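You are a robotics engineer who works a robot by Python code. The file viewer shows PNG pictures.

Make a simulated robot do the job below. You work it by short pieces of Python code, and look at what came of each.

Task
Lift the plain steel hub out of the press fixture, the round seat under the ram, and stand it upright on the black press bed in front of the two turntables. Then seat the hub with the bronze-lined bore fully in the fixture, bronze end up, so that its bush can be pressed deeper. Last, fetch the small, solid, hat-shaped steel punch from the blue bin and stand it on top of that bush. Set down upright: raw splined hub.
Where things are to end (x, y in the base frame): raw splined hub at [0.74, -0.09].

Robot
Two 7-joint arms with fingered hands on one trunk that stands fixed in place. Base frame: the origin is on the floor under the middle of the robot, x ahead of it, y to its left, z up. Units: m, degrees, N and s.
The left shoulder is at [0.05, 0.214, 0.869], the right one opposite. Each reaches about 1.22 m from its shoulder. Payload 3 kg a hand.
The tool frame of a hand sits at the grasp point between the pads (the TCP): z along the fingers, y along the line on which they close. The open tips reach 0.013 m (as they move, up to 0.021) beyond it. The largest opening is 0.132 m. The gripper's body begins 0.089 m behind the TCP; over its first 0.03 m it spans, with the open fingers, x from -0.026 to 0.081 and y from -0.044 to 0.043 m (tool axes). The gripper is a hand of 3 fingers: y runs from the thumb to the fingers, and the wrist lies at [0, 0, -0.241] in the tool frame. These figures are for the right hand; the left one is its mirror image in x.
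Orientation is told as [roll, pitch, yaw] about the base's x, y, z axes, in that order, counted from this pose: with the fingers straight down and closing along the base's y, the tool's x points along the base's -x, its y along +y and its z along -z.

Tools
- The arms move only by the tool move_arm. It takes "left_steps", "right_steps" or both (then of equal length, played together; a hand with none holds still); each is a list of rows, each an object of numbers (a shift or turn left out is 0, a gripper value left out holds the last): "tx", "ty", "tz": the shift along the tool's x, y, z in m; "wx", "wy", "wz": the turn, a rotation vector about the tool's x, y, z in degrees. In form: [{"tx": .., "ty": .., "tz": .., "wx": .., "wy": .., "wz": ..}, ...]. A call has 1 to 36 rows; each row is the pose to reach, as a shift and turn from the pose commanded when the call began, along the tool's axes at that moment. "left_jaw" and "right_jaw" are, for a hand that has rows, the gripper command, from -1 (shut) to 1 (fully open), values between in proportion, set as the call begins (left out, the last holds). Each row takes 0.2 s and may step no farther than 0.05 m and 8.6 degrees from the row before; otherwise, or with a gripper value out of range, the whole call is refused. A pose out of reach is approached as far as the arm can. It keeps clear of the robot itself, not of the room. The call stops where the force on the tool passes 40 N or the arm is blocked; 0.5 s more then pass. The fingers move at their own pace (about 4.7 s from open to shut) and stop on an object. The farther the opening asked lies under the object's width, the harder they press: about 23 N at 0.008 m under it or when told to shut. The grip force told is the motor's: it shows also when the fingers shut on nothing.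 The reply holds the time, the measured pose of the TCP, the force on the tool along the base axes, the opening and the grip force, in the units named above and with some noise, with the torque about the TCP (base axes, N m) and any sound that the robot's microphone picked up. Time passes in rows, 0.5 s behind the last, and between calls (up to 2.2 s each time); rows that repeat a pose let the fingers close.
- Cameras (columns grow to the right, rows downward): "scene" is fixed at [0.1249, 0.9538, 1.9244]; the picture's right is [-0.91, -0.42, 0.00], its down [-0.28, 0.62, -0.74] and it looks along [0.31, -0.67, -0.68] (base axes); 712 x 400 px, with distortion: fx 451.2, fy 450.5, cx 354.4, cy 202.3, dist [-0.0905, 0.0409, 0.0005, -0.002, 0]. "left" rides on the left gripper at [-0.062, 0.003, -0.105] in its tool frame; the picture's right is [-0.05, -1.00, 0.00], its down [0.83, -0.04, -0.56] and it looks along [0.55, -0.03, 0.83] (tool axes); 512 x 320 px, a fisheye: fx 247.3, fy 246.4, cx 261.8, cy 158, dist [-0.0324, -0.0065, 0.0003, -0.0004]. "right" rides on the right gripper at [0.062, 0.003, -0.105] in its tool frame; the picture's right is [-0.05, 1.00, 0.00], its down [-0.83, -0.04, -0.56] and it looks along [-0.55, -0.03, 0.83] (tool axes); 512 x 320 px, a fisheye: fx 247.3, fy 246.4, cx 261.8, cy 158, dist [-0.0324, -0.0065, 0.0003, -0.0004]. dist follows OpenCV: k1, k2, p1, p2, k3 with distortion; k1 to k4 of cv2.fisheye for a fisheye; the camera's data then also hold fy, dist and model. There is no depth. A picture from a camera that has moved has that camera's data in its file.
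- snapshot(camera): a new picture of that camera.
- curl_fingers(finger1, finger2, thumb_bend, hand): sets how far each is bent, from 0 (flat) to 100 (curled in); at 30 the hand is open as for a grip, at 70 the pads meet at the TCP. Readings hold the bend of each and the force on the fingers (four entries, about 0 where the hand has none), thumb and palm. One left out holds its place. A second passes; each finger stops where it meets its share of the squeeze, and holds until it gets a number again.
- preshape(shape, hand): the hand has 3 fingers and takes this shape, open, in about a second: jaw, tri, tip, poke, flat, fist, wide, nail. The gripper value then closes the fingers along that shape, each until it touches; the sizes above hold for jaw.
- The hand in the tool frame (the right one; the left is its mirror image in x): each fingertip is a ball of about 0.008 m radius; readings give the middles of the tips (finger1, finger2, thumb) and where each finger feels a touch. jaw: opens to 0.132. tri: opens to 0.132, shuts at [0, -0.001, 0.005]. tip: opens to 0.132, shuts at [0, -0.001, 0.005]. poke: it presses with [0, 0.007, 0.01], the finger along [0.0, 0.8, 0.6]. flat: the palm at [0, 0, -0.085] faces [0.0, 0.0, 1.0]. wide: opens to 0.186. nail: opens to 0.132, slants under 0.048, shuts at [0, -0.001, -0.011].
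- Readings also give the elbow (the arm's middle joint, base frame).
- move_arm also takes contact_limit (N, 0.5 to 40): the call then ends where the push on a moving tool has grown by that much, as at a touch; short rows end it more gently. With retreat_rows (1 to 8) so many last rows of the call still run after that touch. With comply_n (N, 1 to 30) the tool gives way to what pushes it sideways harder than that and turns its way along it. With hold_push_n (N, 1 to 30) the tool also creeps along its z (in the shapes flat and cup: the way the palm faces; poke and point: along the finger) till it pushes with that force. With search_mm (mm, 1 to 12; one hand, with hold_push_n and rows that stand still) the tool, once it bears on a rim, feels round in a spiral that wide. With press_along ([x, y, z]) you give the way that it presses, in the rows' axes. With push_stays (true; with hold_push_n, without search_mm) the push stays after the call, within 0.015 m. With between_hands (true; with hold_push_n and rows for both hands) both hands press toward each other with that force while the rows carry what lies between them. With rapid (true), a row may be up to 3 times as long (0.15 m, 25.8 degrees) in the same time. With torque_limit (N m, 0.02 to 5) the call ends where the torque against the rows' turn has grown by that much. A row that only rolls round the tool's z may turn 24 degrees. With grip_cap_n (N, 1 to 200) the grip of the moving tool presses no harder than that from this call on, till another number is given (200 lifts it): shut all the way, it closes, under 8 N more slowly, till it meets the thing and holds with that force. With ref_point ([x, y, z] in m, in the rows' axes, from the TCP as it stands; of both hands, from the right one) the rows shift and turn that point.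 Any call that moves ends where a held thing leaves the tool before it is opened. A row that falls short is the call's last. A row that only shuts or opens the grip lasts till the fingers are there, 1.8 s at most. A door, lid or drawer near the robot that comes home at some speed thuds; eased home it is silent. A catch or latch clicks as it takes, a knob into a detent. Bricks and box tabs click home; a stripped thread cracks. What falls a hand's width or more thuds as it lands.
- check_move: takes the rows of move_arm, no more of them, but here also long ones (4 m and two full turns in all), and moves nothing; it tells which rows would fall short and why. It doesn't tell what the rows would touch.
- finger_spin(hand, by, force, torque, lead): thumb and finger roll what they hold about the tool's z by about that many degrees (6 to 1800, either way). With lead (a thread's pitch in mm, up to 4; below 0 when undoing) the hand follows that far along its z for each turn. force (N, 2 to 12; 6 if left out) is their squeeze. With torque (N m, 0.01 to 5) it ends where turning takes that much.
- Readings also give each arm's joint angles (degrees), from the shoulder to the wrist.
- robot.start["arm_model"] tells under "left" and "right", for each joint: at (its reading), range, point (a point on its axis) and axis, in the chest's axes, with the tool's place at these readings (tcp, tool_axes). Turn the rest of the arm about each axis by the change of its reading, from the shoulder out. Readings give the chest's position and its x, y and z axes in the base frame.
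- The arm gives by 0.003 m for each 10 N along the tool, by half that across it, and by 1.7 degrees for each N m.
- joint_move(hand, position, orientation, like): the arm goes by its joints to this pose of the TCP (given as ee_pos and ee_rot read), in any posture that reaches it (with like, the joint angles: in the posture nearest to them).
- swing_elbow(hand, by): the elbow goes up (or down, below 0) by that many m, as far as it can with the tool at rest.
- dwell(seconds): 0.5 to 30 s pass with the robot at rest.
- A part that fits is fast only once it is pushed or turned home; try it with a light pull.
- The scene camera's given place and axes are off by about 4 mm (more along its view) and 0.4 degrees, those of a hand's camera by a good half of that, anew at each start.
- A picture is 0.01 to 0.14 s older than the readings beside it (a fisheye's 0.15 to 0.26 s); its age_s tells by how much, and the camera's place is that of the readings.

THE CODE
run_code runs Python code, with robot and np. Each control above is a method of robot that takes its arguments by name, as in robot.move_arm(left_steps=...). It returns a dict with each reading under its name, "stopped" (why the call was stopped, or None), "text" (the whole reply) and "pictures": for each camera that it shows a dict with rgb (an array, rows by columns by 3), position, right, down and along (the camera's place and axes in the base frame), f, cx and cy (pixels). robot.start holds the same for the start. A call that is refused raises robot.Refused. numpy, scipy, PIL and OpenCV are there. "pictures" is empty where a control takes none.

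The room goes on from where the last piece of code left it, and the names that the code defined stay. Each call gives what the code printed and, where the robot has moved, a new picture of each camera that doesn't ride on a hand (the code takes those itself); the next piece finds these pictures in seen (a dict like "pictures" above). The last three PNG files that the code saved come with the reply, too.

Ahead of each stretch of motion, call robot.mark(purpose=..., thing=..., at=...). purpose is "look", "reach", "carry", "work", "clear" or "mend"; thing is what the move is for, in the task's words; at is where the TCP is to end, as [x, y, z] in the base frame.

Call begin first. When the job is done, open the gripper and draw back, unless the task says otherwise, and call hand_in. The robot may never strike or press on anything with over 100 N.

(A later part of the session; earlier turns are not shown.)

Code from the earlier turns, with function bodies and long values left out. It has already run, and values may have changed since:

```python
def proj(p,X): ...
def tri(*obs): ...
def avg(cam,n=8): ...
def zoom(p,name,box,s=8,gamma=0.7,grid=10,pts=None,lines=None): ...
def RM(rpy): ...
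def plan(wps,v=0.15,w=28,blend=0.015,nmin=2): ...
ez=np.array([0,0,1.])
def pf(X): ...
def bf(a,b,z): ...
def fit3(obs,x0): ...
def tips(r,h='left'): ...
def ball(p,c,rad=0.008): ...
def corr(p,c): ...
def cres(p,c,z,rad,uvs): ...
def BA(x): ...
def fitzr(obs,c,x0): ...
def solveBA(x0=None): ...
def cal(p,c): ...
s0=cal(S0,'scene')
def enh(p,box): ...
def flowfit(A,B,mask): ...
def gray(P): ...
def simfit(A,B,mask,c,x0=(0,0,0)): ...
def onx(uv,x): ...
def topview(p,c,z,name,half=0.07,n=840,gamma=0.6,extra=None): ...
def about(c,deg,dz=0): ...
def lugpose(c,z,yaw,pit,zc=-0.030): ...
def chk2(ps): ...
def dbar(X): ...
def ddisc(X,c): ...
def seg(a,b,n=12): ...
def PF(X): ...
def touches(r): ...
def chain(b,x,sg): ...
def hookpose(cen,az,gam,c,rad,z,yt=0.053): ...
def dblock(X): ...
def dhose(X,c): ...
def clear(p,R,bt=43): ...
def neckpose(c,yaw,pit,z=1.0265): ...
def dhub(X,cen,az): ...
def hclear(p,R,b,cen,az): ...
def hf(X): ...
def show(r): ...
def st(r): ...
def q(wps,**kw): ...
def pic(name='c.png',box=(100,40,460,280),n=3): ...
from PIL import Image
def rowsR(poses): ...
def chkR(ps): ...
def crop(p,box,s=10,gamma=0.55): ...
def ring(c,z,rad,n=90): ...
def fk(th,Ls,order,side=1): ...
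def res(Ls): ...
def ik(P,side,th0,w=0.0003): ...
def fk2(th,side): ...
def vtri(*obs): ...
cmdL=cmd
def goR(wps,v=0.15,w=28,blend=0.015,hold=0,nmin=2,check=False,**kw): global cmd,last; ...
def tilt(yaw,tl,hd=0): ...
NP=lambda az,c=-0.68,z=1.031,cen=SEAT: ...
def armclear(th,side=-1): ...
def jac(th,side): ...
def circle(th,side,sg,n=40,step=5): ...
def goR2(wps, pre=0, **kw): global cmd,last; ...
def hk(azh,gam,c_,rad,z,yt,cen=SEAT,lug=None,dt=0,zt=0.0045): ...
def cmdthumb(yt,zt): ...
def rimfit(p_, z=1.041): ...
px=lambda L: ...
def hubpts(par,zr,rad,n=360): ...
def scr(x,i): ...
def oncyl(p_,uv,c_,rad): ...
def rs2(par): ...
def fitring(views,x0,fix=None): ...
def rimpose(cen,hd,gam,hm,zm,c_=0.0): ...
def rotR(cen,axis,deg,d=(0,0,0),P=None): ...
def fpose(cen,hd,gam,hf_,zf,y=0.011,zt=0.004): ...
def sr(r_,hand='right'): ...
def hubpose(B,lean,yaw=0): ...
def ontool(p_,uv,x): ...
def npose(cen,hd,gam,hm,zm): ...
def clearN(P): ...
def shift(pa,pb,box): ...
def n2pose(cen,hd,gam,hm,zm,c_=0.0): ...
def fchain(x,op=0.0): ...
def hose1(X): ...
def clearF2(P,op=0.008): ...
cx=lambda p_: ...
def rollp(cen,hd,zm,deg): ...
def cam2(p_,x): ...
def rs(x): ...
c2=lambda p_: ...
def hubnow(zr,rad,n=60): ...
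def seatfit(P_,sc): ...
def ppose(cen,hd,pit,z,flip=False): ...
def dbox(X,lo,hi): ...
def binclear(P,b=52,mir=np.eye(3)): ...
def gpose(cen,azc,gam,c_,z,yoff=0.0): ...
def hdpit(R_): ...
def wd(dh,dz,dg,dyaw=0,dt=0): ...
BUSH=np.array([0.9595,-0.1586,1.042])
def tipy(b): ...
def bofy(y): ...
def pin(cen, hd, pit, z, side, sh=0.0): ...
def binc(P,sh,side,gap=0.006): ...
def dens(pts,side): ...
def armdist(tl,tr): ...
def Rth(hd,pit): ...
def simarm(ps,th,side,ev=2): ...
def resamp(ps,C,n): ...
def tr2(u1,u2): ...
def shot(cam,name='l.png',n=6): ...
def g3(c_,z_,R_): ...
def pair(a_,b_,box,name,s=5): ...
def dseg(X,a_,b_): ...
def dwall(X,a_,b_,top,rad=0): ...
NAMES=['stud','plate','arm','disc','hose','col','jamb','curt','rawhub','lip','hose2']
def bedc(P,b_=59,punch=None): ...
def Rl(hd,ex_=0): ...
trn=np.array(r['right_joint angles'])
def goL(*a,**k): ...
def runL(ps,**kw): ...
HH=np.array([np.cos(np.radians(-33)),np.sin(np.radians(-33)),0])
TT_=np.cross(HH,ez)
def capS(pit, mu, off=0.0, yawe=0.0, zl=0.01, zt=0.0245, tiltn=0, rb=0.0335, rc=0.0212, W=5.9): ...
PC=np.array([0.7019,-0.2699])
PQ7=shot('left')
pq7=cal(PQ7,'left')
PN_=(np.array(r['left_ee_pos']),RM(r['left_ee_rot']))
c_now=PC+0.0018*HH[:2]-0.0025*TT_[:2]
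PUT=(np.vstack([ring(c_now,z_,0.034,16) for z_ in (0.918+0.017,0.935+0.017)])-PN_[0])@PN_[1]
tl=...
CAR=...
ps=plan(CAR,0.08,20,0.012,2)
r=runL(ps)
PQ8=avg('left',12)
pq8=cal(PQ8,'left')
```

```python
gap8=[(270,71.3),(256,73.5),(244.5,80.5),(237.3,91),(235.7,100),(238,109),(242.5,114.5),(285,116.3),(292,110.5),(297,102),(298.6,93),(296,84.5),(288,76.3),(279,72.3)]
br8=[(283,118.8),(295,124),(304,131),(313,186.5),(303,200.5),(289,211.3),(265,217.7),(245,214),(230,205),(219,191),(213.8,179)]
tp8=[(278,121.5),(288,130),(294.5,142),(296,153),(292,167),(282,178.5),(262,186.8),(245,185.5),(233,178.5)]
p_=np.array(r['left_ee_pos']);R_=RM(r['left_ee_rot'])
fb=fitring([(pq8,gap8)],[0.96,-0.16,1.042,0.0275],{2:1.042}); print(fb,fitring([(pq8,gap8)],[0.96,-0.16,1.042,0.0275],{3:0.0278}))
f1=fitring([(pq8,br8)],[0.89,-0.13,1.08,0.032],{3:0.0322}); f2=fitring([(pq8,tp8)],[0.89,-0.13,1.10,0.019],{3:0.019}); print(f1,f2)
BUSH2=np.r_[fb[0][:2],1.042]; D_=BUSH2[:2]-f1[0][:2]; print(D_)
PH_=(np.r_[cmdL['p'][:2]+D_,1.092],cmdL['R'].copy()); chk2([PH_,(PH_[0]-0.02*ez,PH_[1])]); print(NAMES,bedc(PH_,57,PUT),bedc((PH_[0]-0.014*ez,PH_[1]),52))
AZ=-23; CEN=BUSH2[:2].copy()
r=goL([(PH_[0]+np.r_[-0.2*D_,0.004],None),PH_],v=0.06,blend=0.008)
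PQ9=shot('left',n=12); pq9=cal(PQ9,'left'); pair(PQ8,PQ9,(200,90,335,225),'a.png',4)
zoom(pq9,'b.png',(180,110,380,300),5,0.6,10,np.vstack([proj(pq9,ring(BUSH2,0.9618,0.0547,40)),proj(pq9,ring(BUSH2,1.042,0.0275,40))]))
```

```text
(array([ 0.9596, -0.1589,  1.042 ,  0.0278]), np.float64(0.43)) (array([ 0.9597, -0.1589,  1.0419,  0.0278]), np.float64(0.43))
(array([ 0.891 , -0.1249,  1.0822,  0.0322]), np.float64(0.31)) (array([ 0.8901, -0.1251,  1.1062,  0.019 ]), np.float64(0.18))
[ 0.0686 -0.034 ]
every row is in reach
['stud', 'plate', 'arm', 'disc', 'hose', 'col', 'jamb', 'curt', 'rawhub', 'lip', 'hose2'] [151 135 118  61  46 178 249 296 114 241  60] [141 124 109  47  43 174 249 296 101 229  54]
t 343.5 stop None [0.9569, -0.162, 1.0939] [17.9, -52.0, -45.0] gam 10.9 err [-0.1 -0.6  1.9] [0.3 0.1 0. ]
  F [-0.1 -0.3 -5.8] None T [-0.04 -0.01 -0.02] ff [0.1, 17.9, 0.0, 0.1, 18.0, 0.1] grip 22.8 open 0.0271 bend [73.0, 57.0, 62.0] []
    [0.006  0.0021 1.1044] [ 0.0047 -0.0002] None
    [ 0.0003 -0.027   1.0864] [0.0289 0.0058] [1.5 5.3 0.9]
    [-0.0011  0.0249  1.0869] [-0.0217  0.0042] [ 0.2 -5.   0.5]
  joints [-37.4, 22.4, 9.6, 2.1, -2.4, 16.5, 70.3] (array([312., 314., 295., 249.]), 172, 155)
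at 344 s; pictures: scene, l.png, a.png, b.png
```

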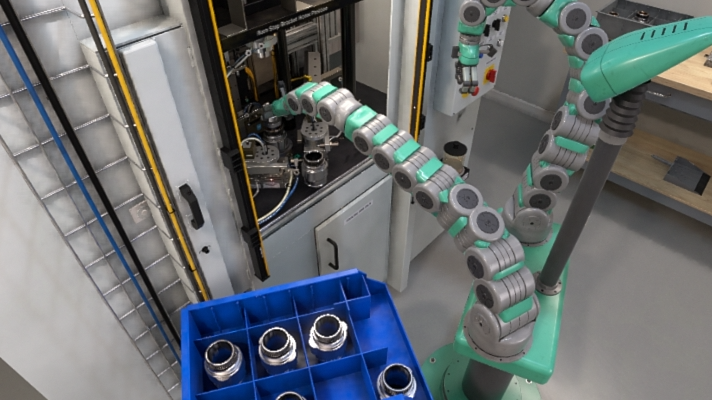

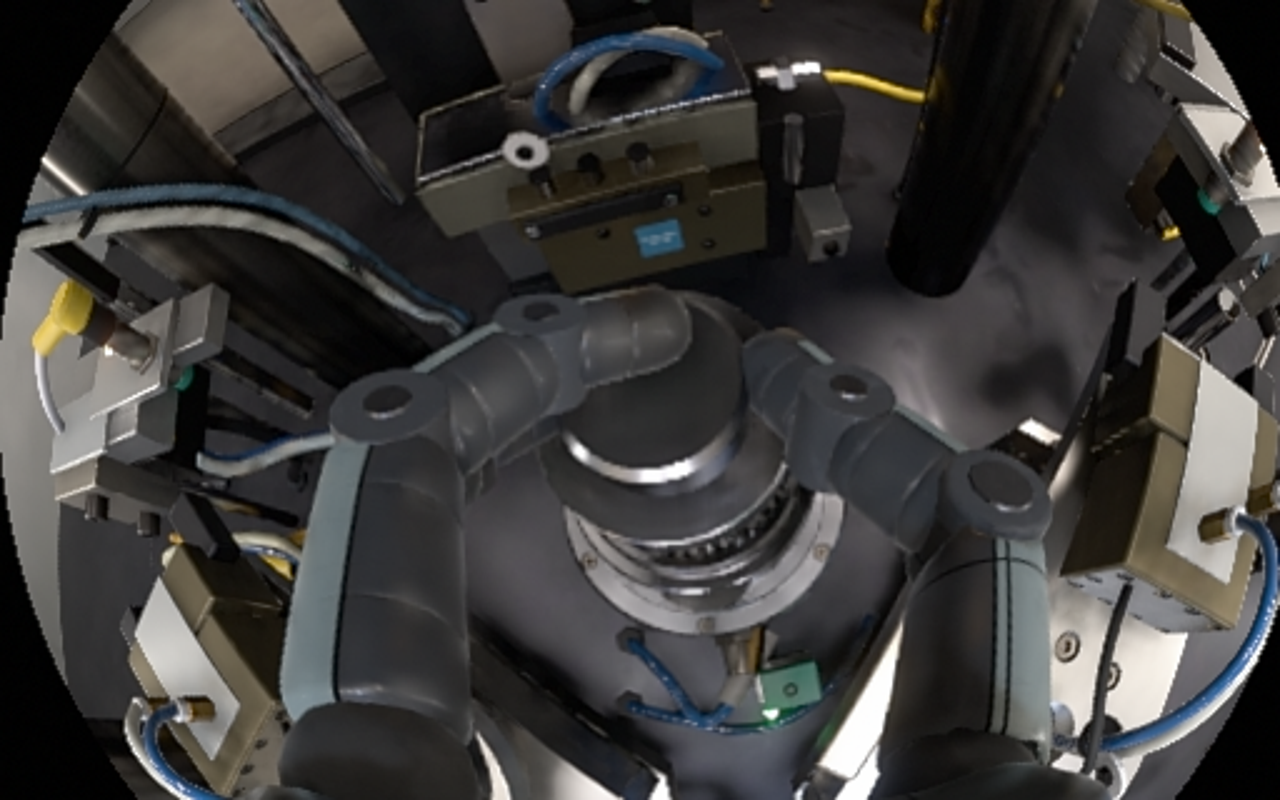

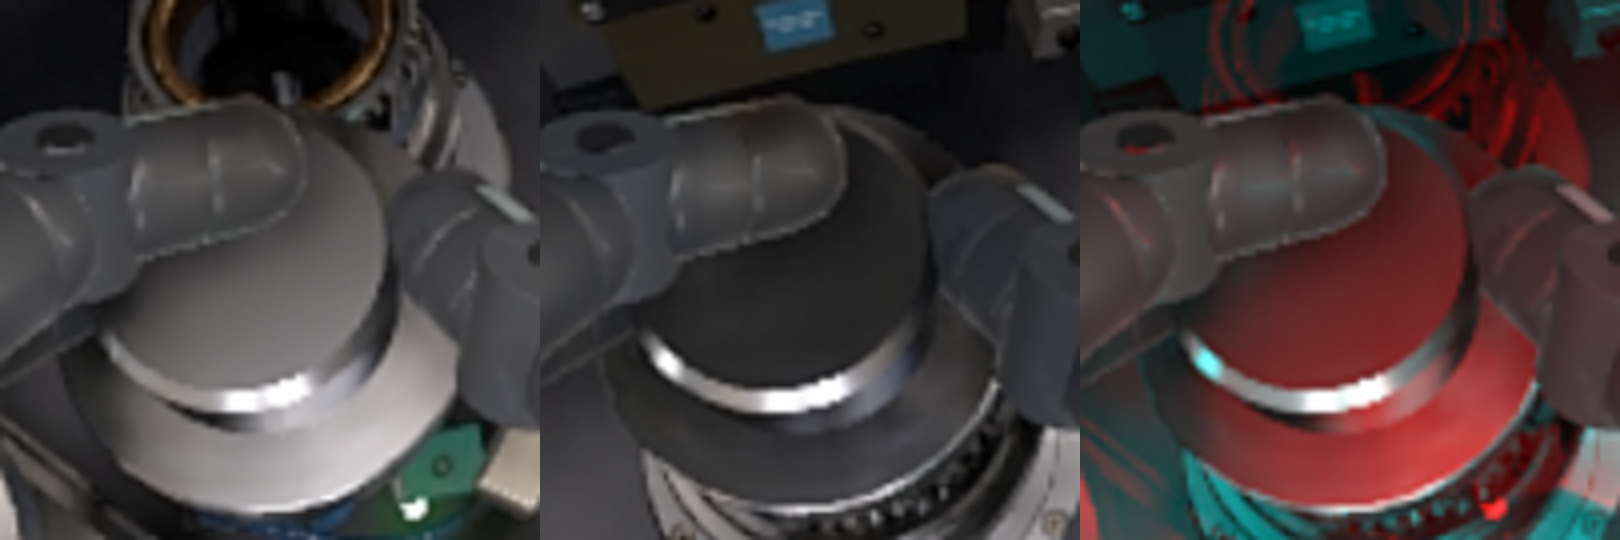

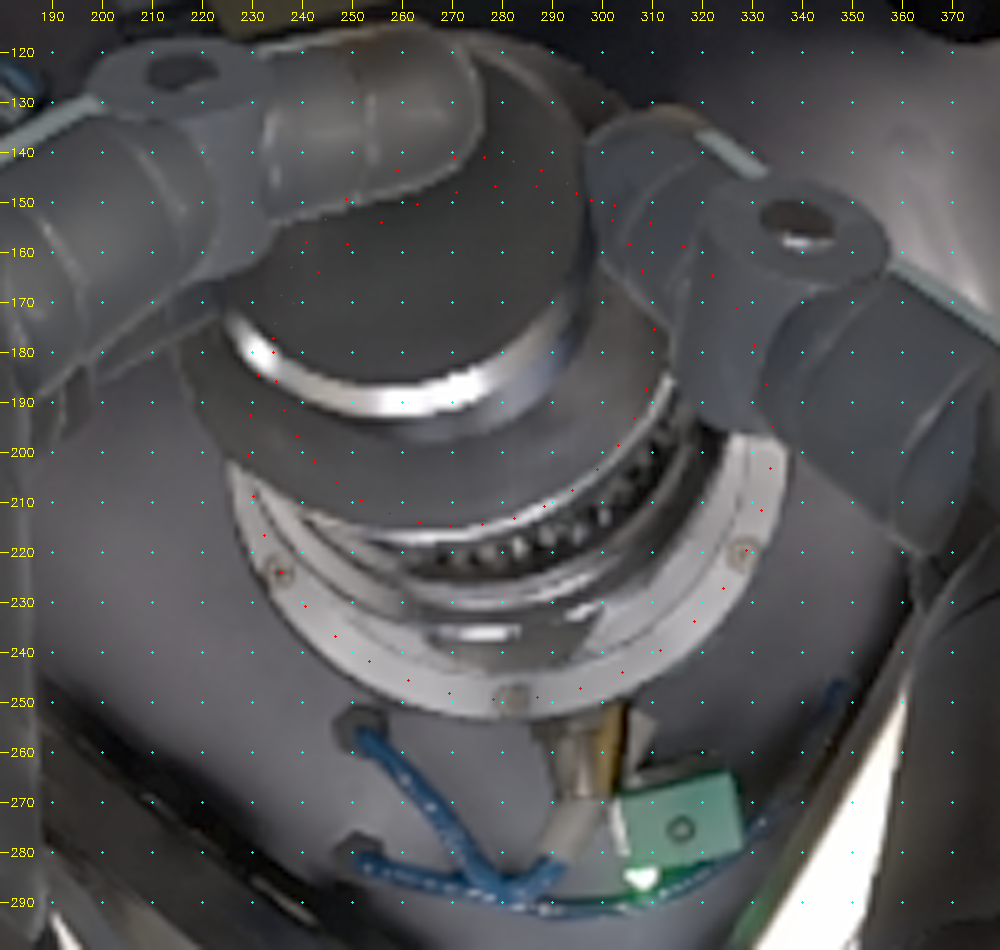

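```python
f1=fitring([(pq9,br8)],[0.96,-0.16,1.07,0.032],{3:0.0322}); fs=fitring([(pq9,[(235.3,224),(282.5,249.8),(328.3,220)])],[0.96,-0.16,0.96,0.0547],{2:0.9618}); print(f1,fs)
D_=(BUSH2[:2]+fs[0][:2])/2-f1[0][:2]; print(D_)
r=goL([(np.r_[cmdL['p'][:2]+D_,1.085],None),(np.r_[cmdL['p'][:2]+D_,1.068],None)],v=0.01,blend=0.001,contact_limit=5)
PQ10=shot('left'); pair(PQ9,PQ10,(200,100,345,260),'a.png',3.5)
```

```text
(array([ 0.9603, -0.158 ,  1.0712,  0.0322]), np.float64(0.31)) (array([ 0.9593, -0.1582,  0.9618,  0.0546]), np.float64(0.0))
[-0.00085 -0.00055]
t 346.6 stop stopped in row 13 (left hand): the force on the tool changed by as much as was asked; the commanded pose now lies on the row's line, as far along as the tool got [0.9557, -0.1645, 1.0765] [18.0, -51.9, -45.1] gam 11.0 err [0. 0. 0.] [0. 0. 0.]
  F [-0.2  1.  -2.2] None T [0.01 0.03 0.01] ff [0.0, 18.1, 0.1, 0.0, 19.0, 0.0] grip 23.4 open 0.0271 bend [73.0, 57.0, 62.0] []
    [0.0059 0.0049 1.087 ] [ 0.0047 -0.0002] None
    [ 0.0001 -0.0243  1.069 ] [0.0289 0.0058] [1.3 4.9 0.7]
    [-0.0012  0.0276  1.0694] [-0.0217  0.0042] [ 0.8 -5.9  1.3]
  joints [-37.8, 21.9, 9.9, 3.5, -3.2, 15.0, 70.4] (array([311., 314., 294., 248.]), 186, 144)
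at 347 s; pictures: scene, l.png, a.png
```

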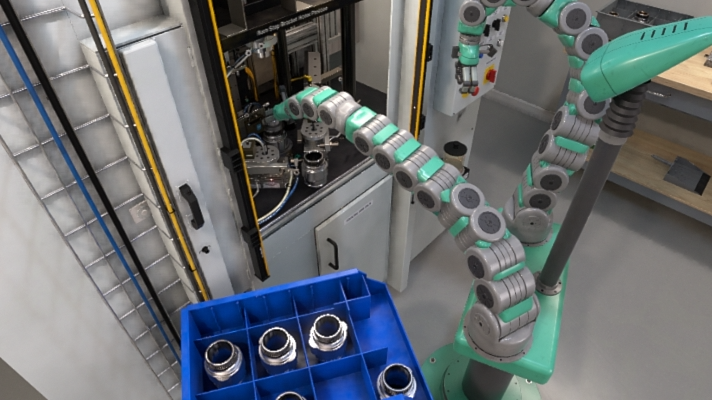

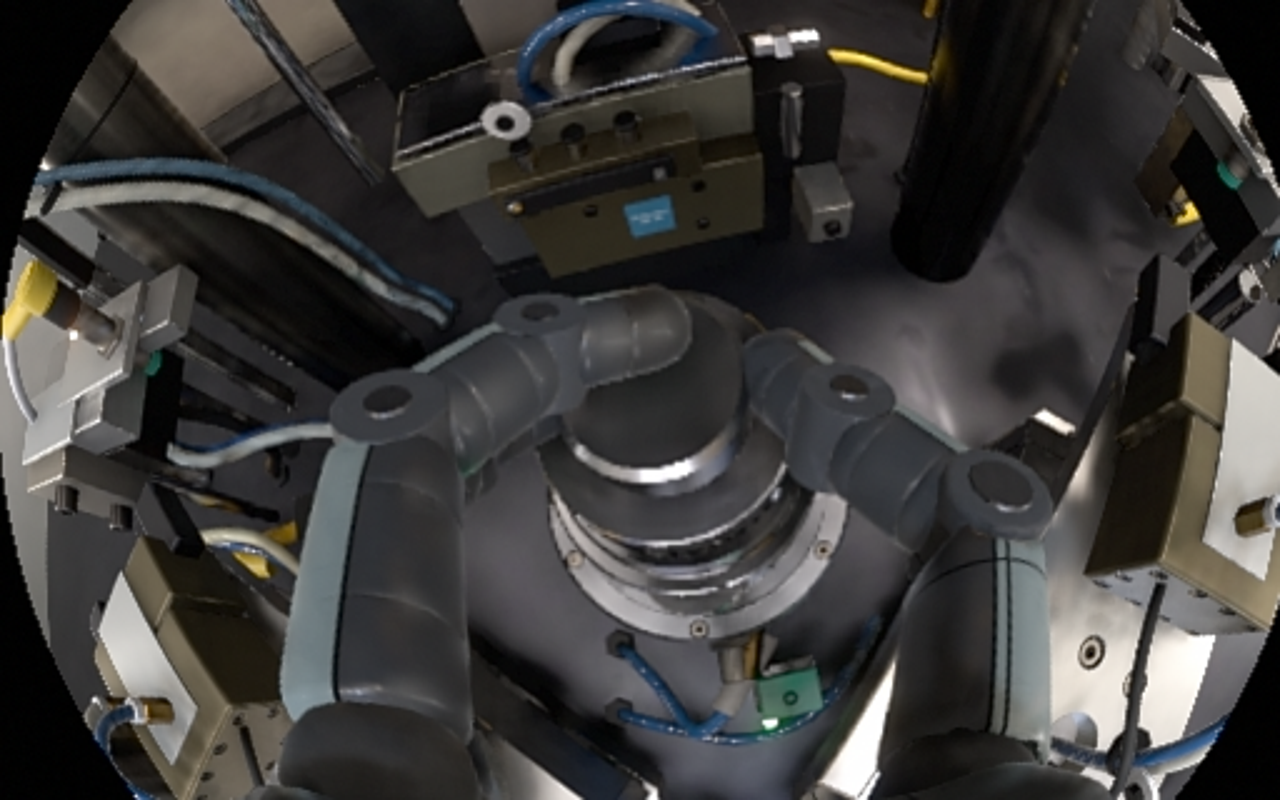

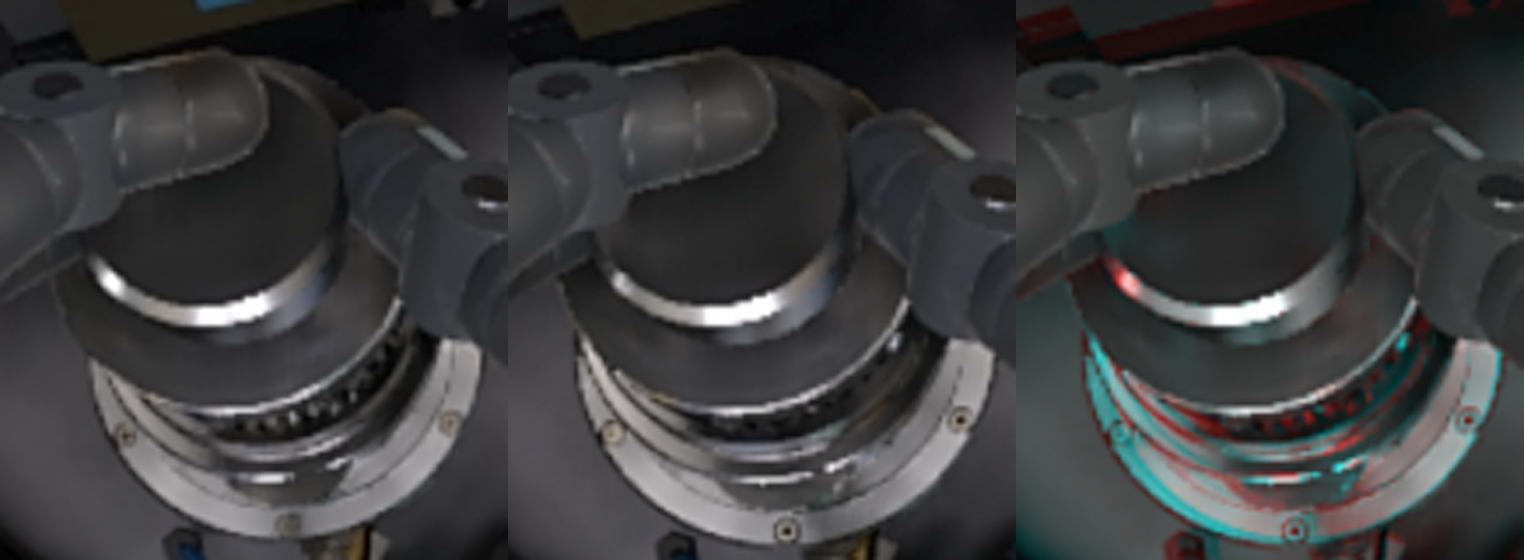

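```python
PQ10=avg('left',12); pq10=cal(PQ10,'left')
f1=fitring([(pq10,br8)],[0.96,-0.16,1.07,0.032],{3:0.0322}); print(f1)
zoom(pq10,'b.png',(200,105,350,265),7,0.6,10,np.vstack([proj(pq10,ring(BUSH2,0.9618,0.0547,60)),proj(pq10,ring(BUSH2,f1[0][2],0.0322,60))]))
```

```text
(array([ 0.9575, -0.1598,  1.053 ,  0.0322]), np.float64(0.31))
at 347 s; pictures: b.png
```

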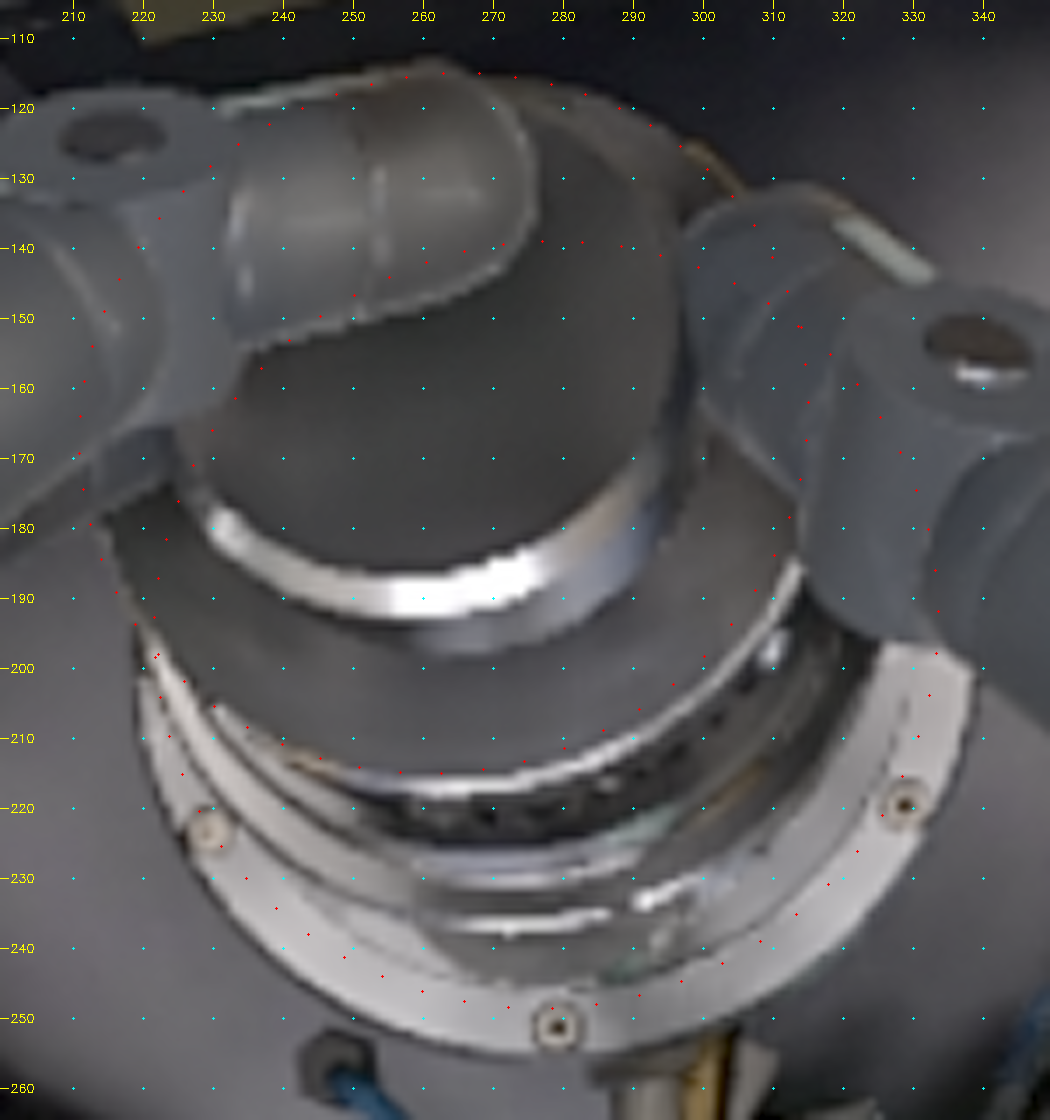

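```python
print(fitring([(pq10,[(229.5,223.2),(279.3,251.3),(328.8,219.5)])],[0.96,-0.16,0.96,0.0547],{2:0.9618}))
robot.mark(purpose='clear',thing='hat-shaped steel punch',at=[0.5,0.08,1.2])
r=runL([(cmdL['p']-0.001*ez,cmdL['R'])]*3+[(cmdL['p'],cmdL['R'])]*2+[(cmdL['p']+0.001*ez,cmdL['R'])]*3,left_jaw=2*0.064/0.132-1)
PQ11=shot('left'); pair(PQ10,PQ11,(200,100,345,260),'a.png',3.5)
```

```text
(array([ 0.9562, -0.1583,  0.9618,  0.0541]), np.float64(0.0))
t 348.4 stop None [0.9549, -0.1634, 1.0784] [18.0, -52.0, -45.0] gam 11.0 err [-1.2 -0.7  0.9] [-0.   0.1  0.1]
  F [-0.2 -0.1  0.6] [0.2 0.  0.2] T [-0.01  0.    0.01] ff [0.0, 0.0, 0.0, 0.0, 0.0, 0.1] grip 0.1 open 0.0638 bend [51.0, 50.0, 51.0] []
    [ 0.0132 -0.0303  1.0929] [0.0401 0.0045] None
    [-0.0003 -0.0351  1.0732] [0.0393 0.0051] None
    [-0.005   0.0459  1.0685] [-0.041   0.0036] None
  joints [-37.8, 21.8, 9.9, 3.5, -3.3, 15.0, 70.4] (array([312., 315., 294., 248.]), 183, 148)
at 348 s; pictures: scene, l.png, a.png
```

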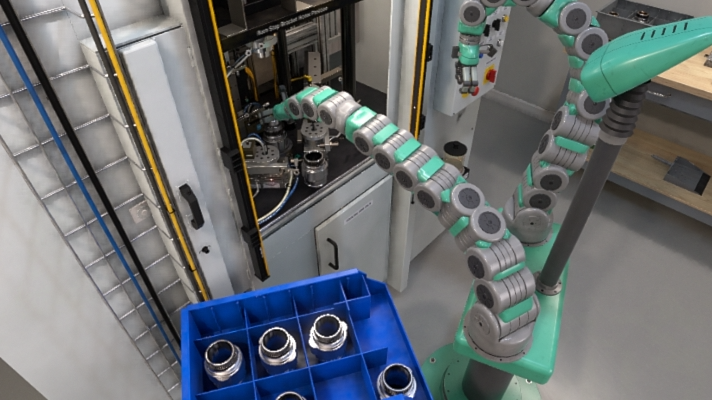

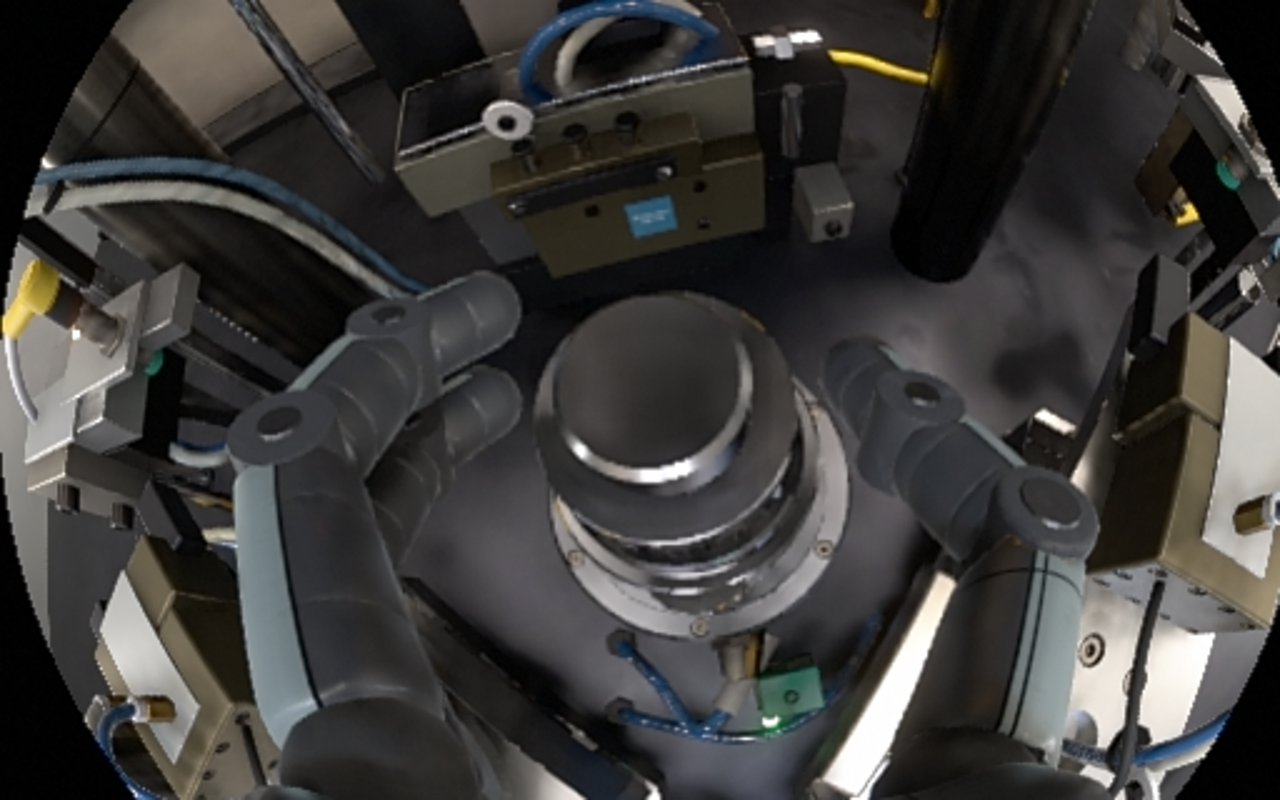

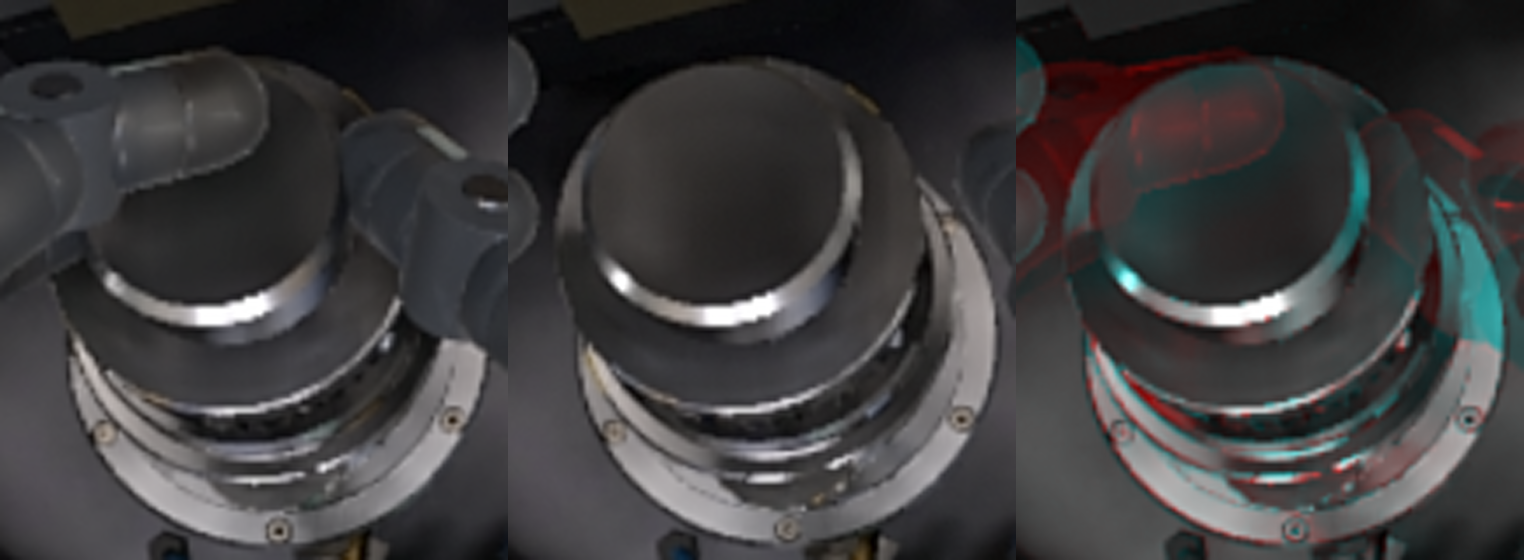

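```python
BK=[pin(bf(-0.06,0.002,0),-23,54,1.115,1),pin(bf(-0.13,0.012,0),-23,54,1.14,1),pin(bf(-0.27,0.02,0),-23,50,1.16,1)]
ps=plan(BK,0.12,20,0.015,2); chk2(ps); print(NAMES,np.min([bedc(P_,50) for P_ in ps],0))
simarm(ps,r['left_joint angles'],1,3)
r=runL(ps)
PQ12=shot('left',n=12); pq12=cal(PQ12,'left')
```

```text
every row is in reach
['stud', 'plate', 'arm', 'disc', 'hose', 'col', 'jamb', 'curt', 'rawhub', 'lip', 'hose2'] [130 120 103  47  20 160 229 250 102 209  40]
[ 0.923 -0.15   1.104] 0.0 [-44.  18.  14.   7. -11.  13.  71.] (array([316., 319., 295., 255.]), 174, 176)
[ 0.869 -0.125  1.135] 0.0 [-46.  13.  16.  12. -27.  11.  80.] (array([324., 330., 299., 278.]), 182, 229)
[ 0.81  -0.098  1.151] 0.0 [-42.   9.  15.  17. -38.  10.  92.] (array([325., 331., 303., 313.]), 208, 283)
[ 0.748 -0.073  1.161] 0.0 [-37.   6.  13.  21. -42.  10. 100.] (array([323., 328., 316., 353.]), 250, 337)
[ 0.707 -0.057  1.167] 0.0 [-35.   4.  12.  23. -43.  10. 102.] (array([327., 328., 331., 383.]), 283, 375)
t 351.8 stop None [0.7063, -0.0538, 1.1663] [14.9, -48.6, -42.6] gam 9.8 err [-1.9 -2.8 -1.1] [-0.2  0.3  0.1]
  F [-0.1  0.4  0.3] None T [ 0.04 -0.03  0.  ] ff [0.1, 0.1, 0.0, 0.0, 0.0, 0.0] grip 0.1 open 0.0638 bend [51.0, 50.0, 51.0] []
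    [-0.2576 -0.0342  1.1792] [0.0401 0.0045] None
    [-0.2724 -0.0388  1.1605] [0.0393 0.0051] None
    [-0.2773  0.0422  1.157 ] [-0.041   0.0036] None
  joints [-26.6, 4.3, 4.5, 23.3, -16.7, 7.9, 86.7] (array([329., 331., 333., 386.]), 285, 377)
at 352 s; pictures: scene, l.png
```

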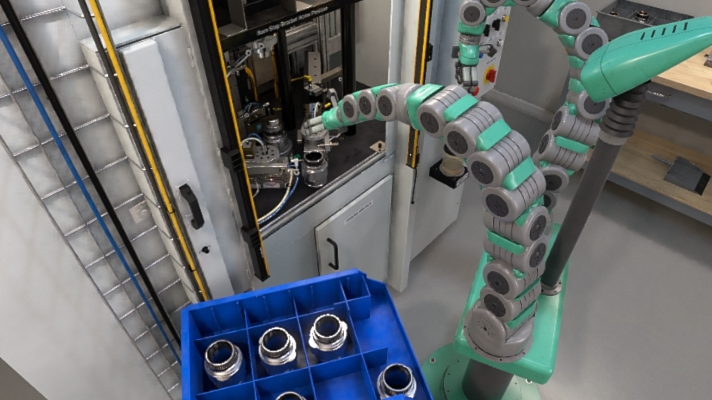

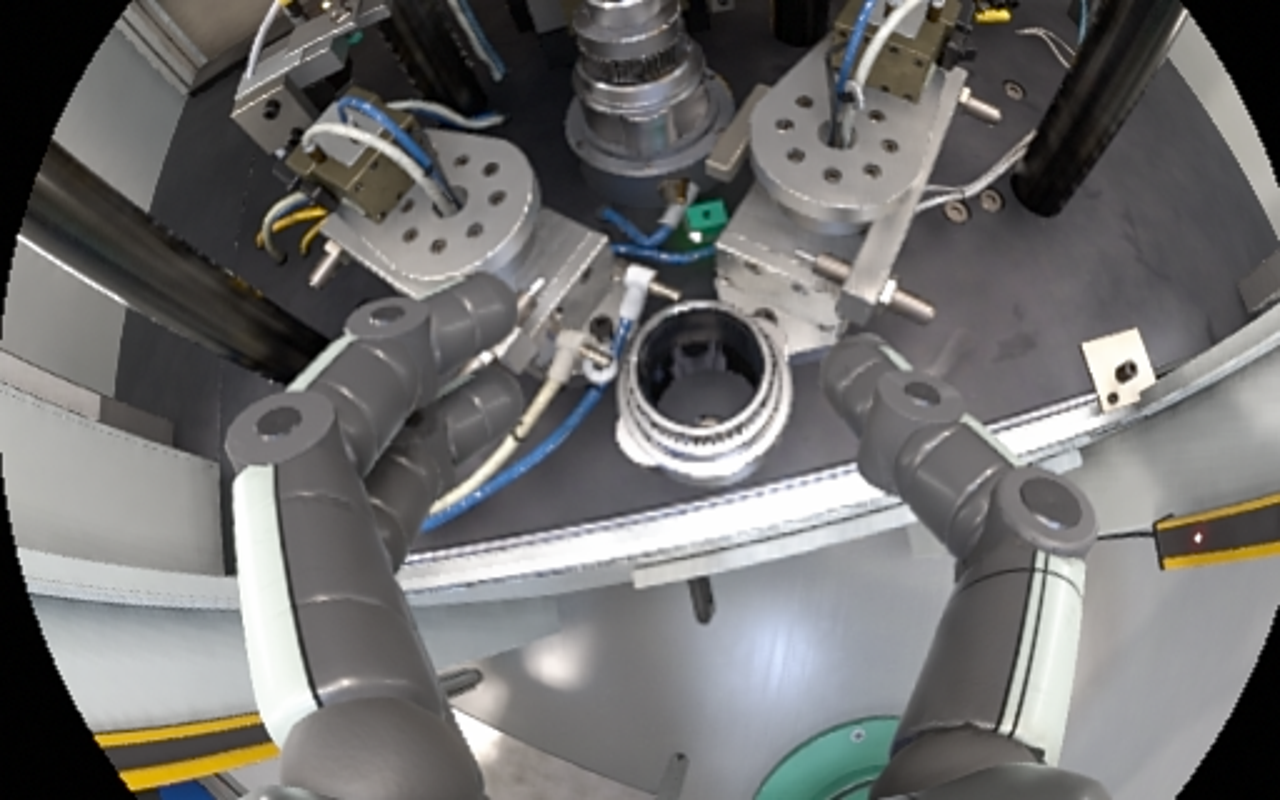

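```python
zoom(pq12,'a.png',(235,105,330,205),10,0.9,5,np.vstack([proj(pq12,ring([0.749,-0.080],1.029,0.03,50)),proj(pq12,ring([0.74,-0.09],0.92,0.04,80))]))
zoom(pq12,'b.png',(210,0,310,90),10,0.7,10)
ss2=cal(avg('scene',10),'scene'); zoom(ss2,'c.png',(240,100,345,200),9,0.7,10)
```

```text
at 352 s; pictures: a.png, b.png, c.png
```

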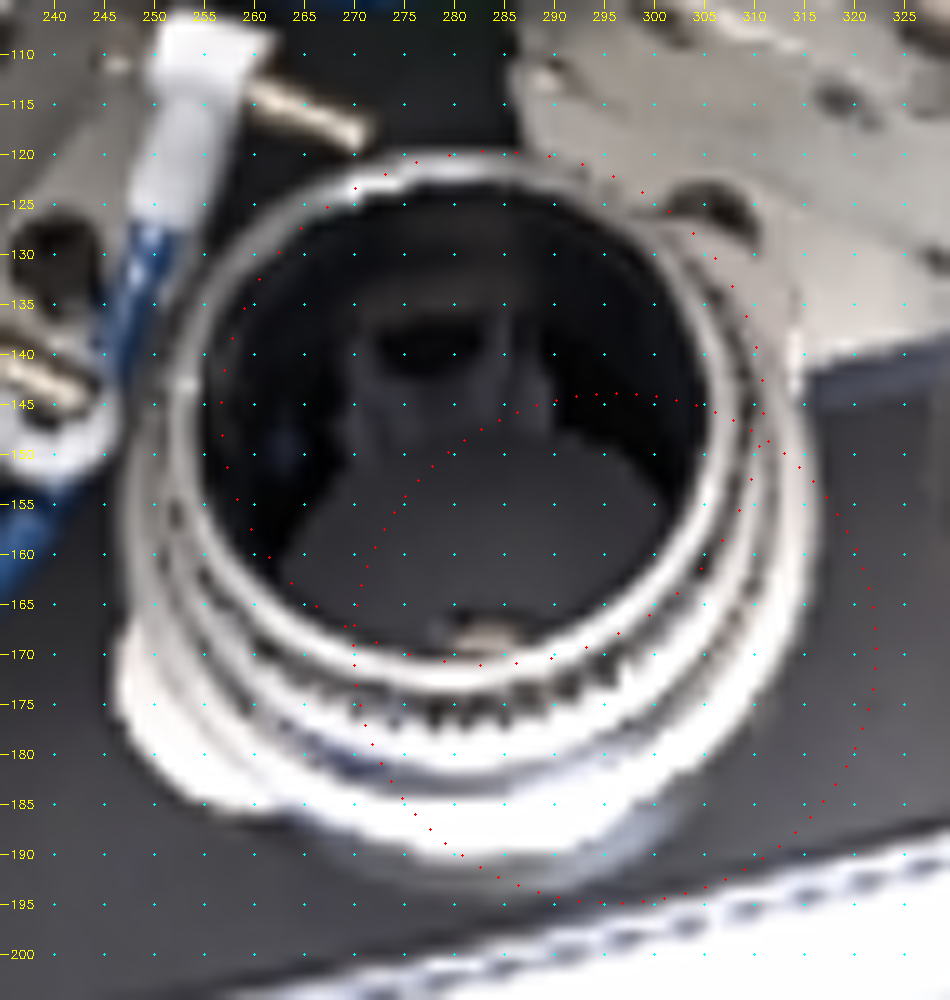

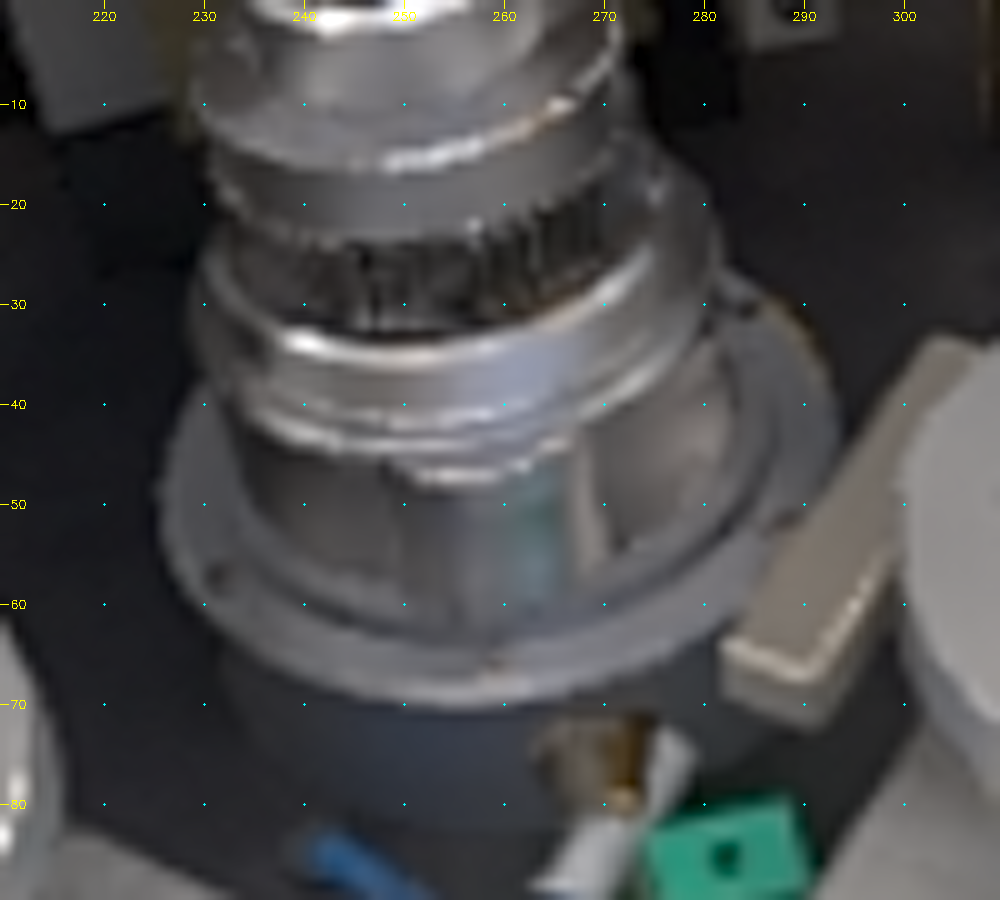

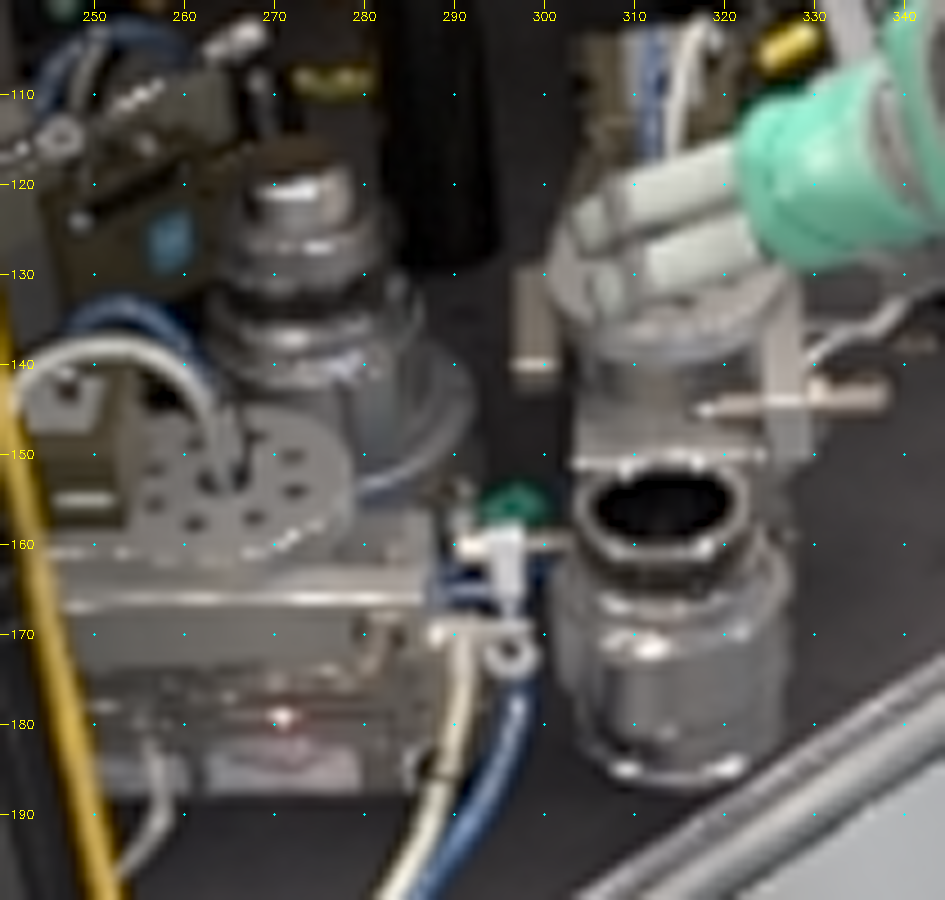

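```python
rimR=[(279,121.3),(261,127),(253.2,144),(260,163),(279,172),(299,164.5),(307.2,146),(300,128)]
print(fitring([(pq12,rimR)],[0.75,-0.08,1.03,0.03],{2:1.03}),tri((pq12,(280.2,146.5)),(ss2,(313,156))))
FIN=[(np.array([0.56,0.02,1.20]),tilt(-25,25,-22)),(np.array([0.43,0.085,1.215]),tilt(-15,0,0))]
ps=plan(FIN,0.15,25,0.03,2); chk2(ps); tl=simarm(ps,r['left_joint angles'],1,4); print(armdist(tl,trn))
robot.mark(purpose='clear',thing='hat-shaped steel punch',at=[0.43,0.085,1.215])
r=runL(ps,left_jaw=1)
ss3=cal(avg('scene',10),'scene'); zoom(ss3,'c.png',(230,80,400,210),7,0.7,0)
a_=np.asarray(s0['rgb'],float); b_=ss3['rgb']*a_.mean()/ss3['rgb'].mean()
Image.fromarray(np.clip(np.dstack([a_.mean(2),b_.mean(2),b_.mean(2)])*1.2,0,255).astype(np.uint8)).resize((1424,800),Image.BICUBIC).save('d.png')
```

```text
(array([ 0.75  , -0.076 ,  1.03  ,  0.0299]), np.float64(1.15)) (array([ 0.7493, -0.0751,  1.0305]), [0.0009, 0.0009])
every row is in reach
[ 0.635 -0.019  1.183] 0.0 [-27.   2.   4.  22. -13.  16.  89.] (array([344., 340., 360., 428.]), 319, 442)
[0.541 0.029 1.202] 0.0 [-27.   1.   4.  20.  -9.  25.  92.] (array([375., 367., 403., 482.]), 371, 517)
[0.452 0.074 1.212] 0.0 [-25.   1.   3.  18.  -7.  34.  96.] (array([404., 394., 440., 526.]), 416, 569)
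[0.43  0.085 1.215] 0.0 [-24.   1.   3.  18.  -6.  35.  97.] (array([413., 402., 449., 537.]), 427, 580)
0.393701728620046
t 355.0 stop None [0.43, 0.0854, 1.2137] [-0.4, -0.1, -15.0] gam -0.4 err [-0.2 -0.4 -1.3] [-0.4  0.2 -0. ]
  F [ 0.3 -0.4  0.3] None T [ 0.    0.01 -0.03] ff [0.1, 0.0, 0.0, 0.1, 0.1, 0.1] grip 0.1 open 0.1315 bend [30.0, 30.0, 30.0] []
    [-0.5811 -0.0933  1.2073] [0.0744 0.0059] None
    [-0.6049 -0.0904  1.2077] [0.0748 0.0055] None
    [-0.5726  0.0564  1.2107] [-0.075   0.0035] None
  joints [-27.5, 0.6, 5.0, 17.9, -10.1, 35.4, 99.3] (array([417., 405., 453., 540.]), 429, 582)
at 355 s; pictures: scene, c.png, d.png
```

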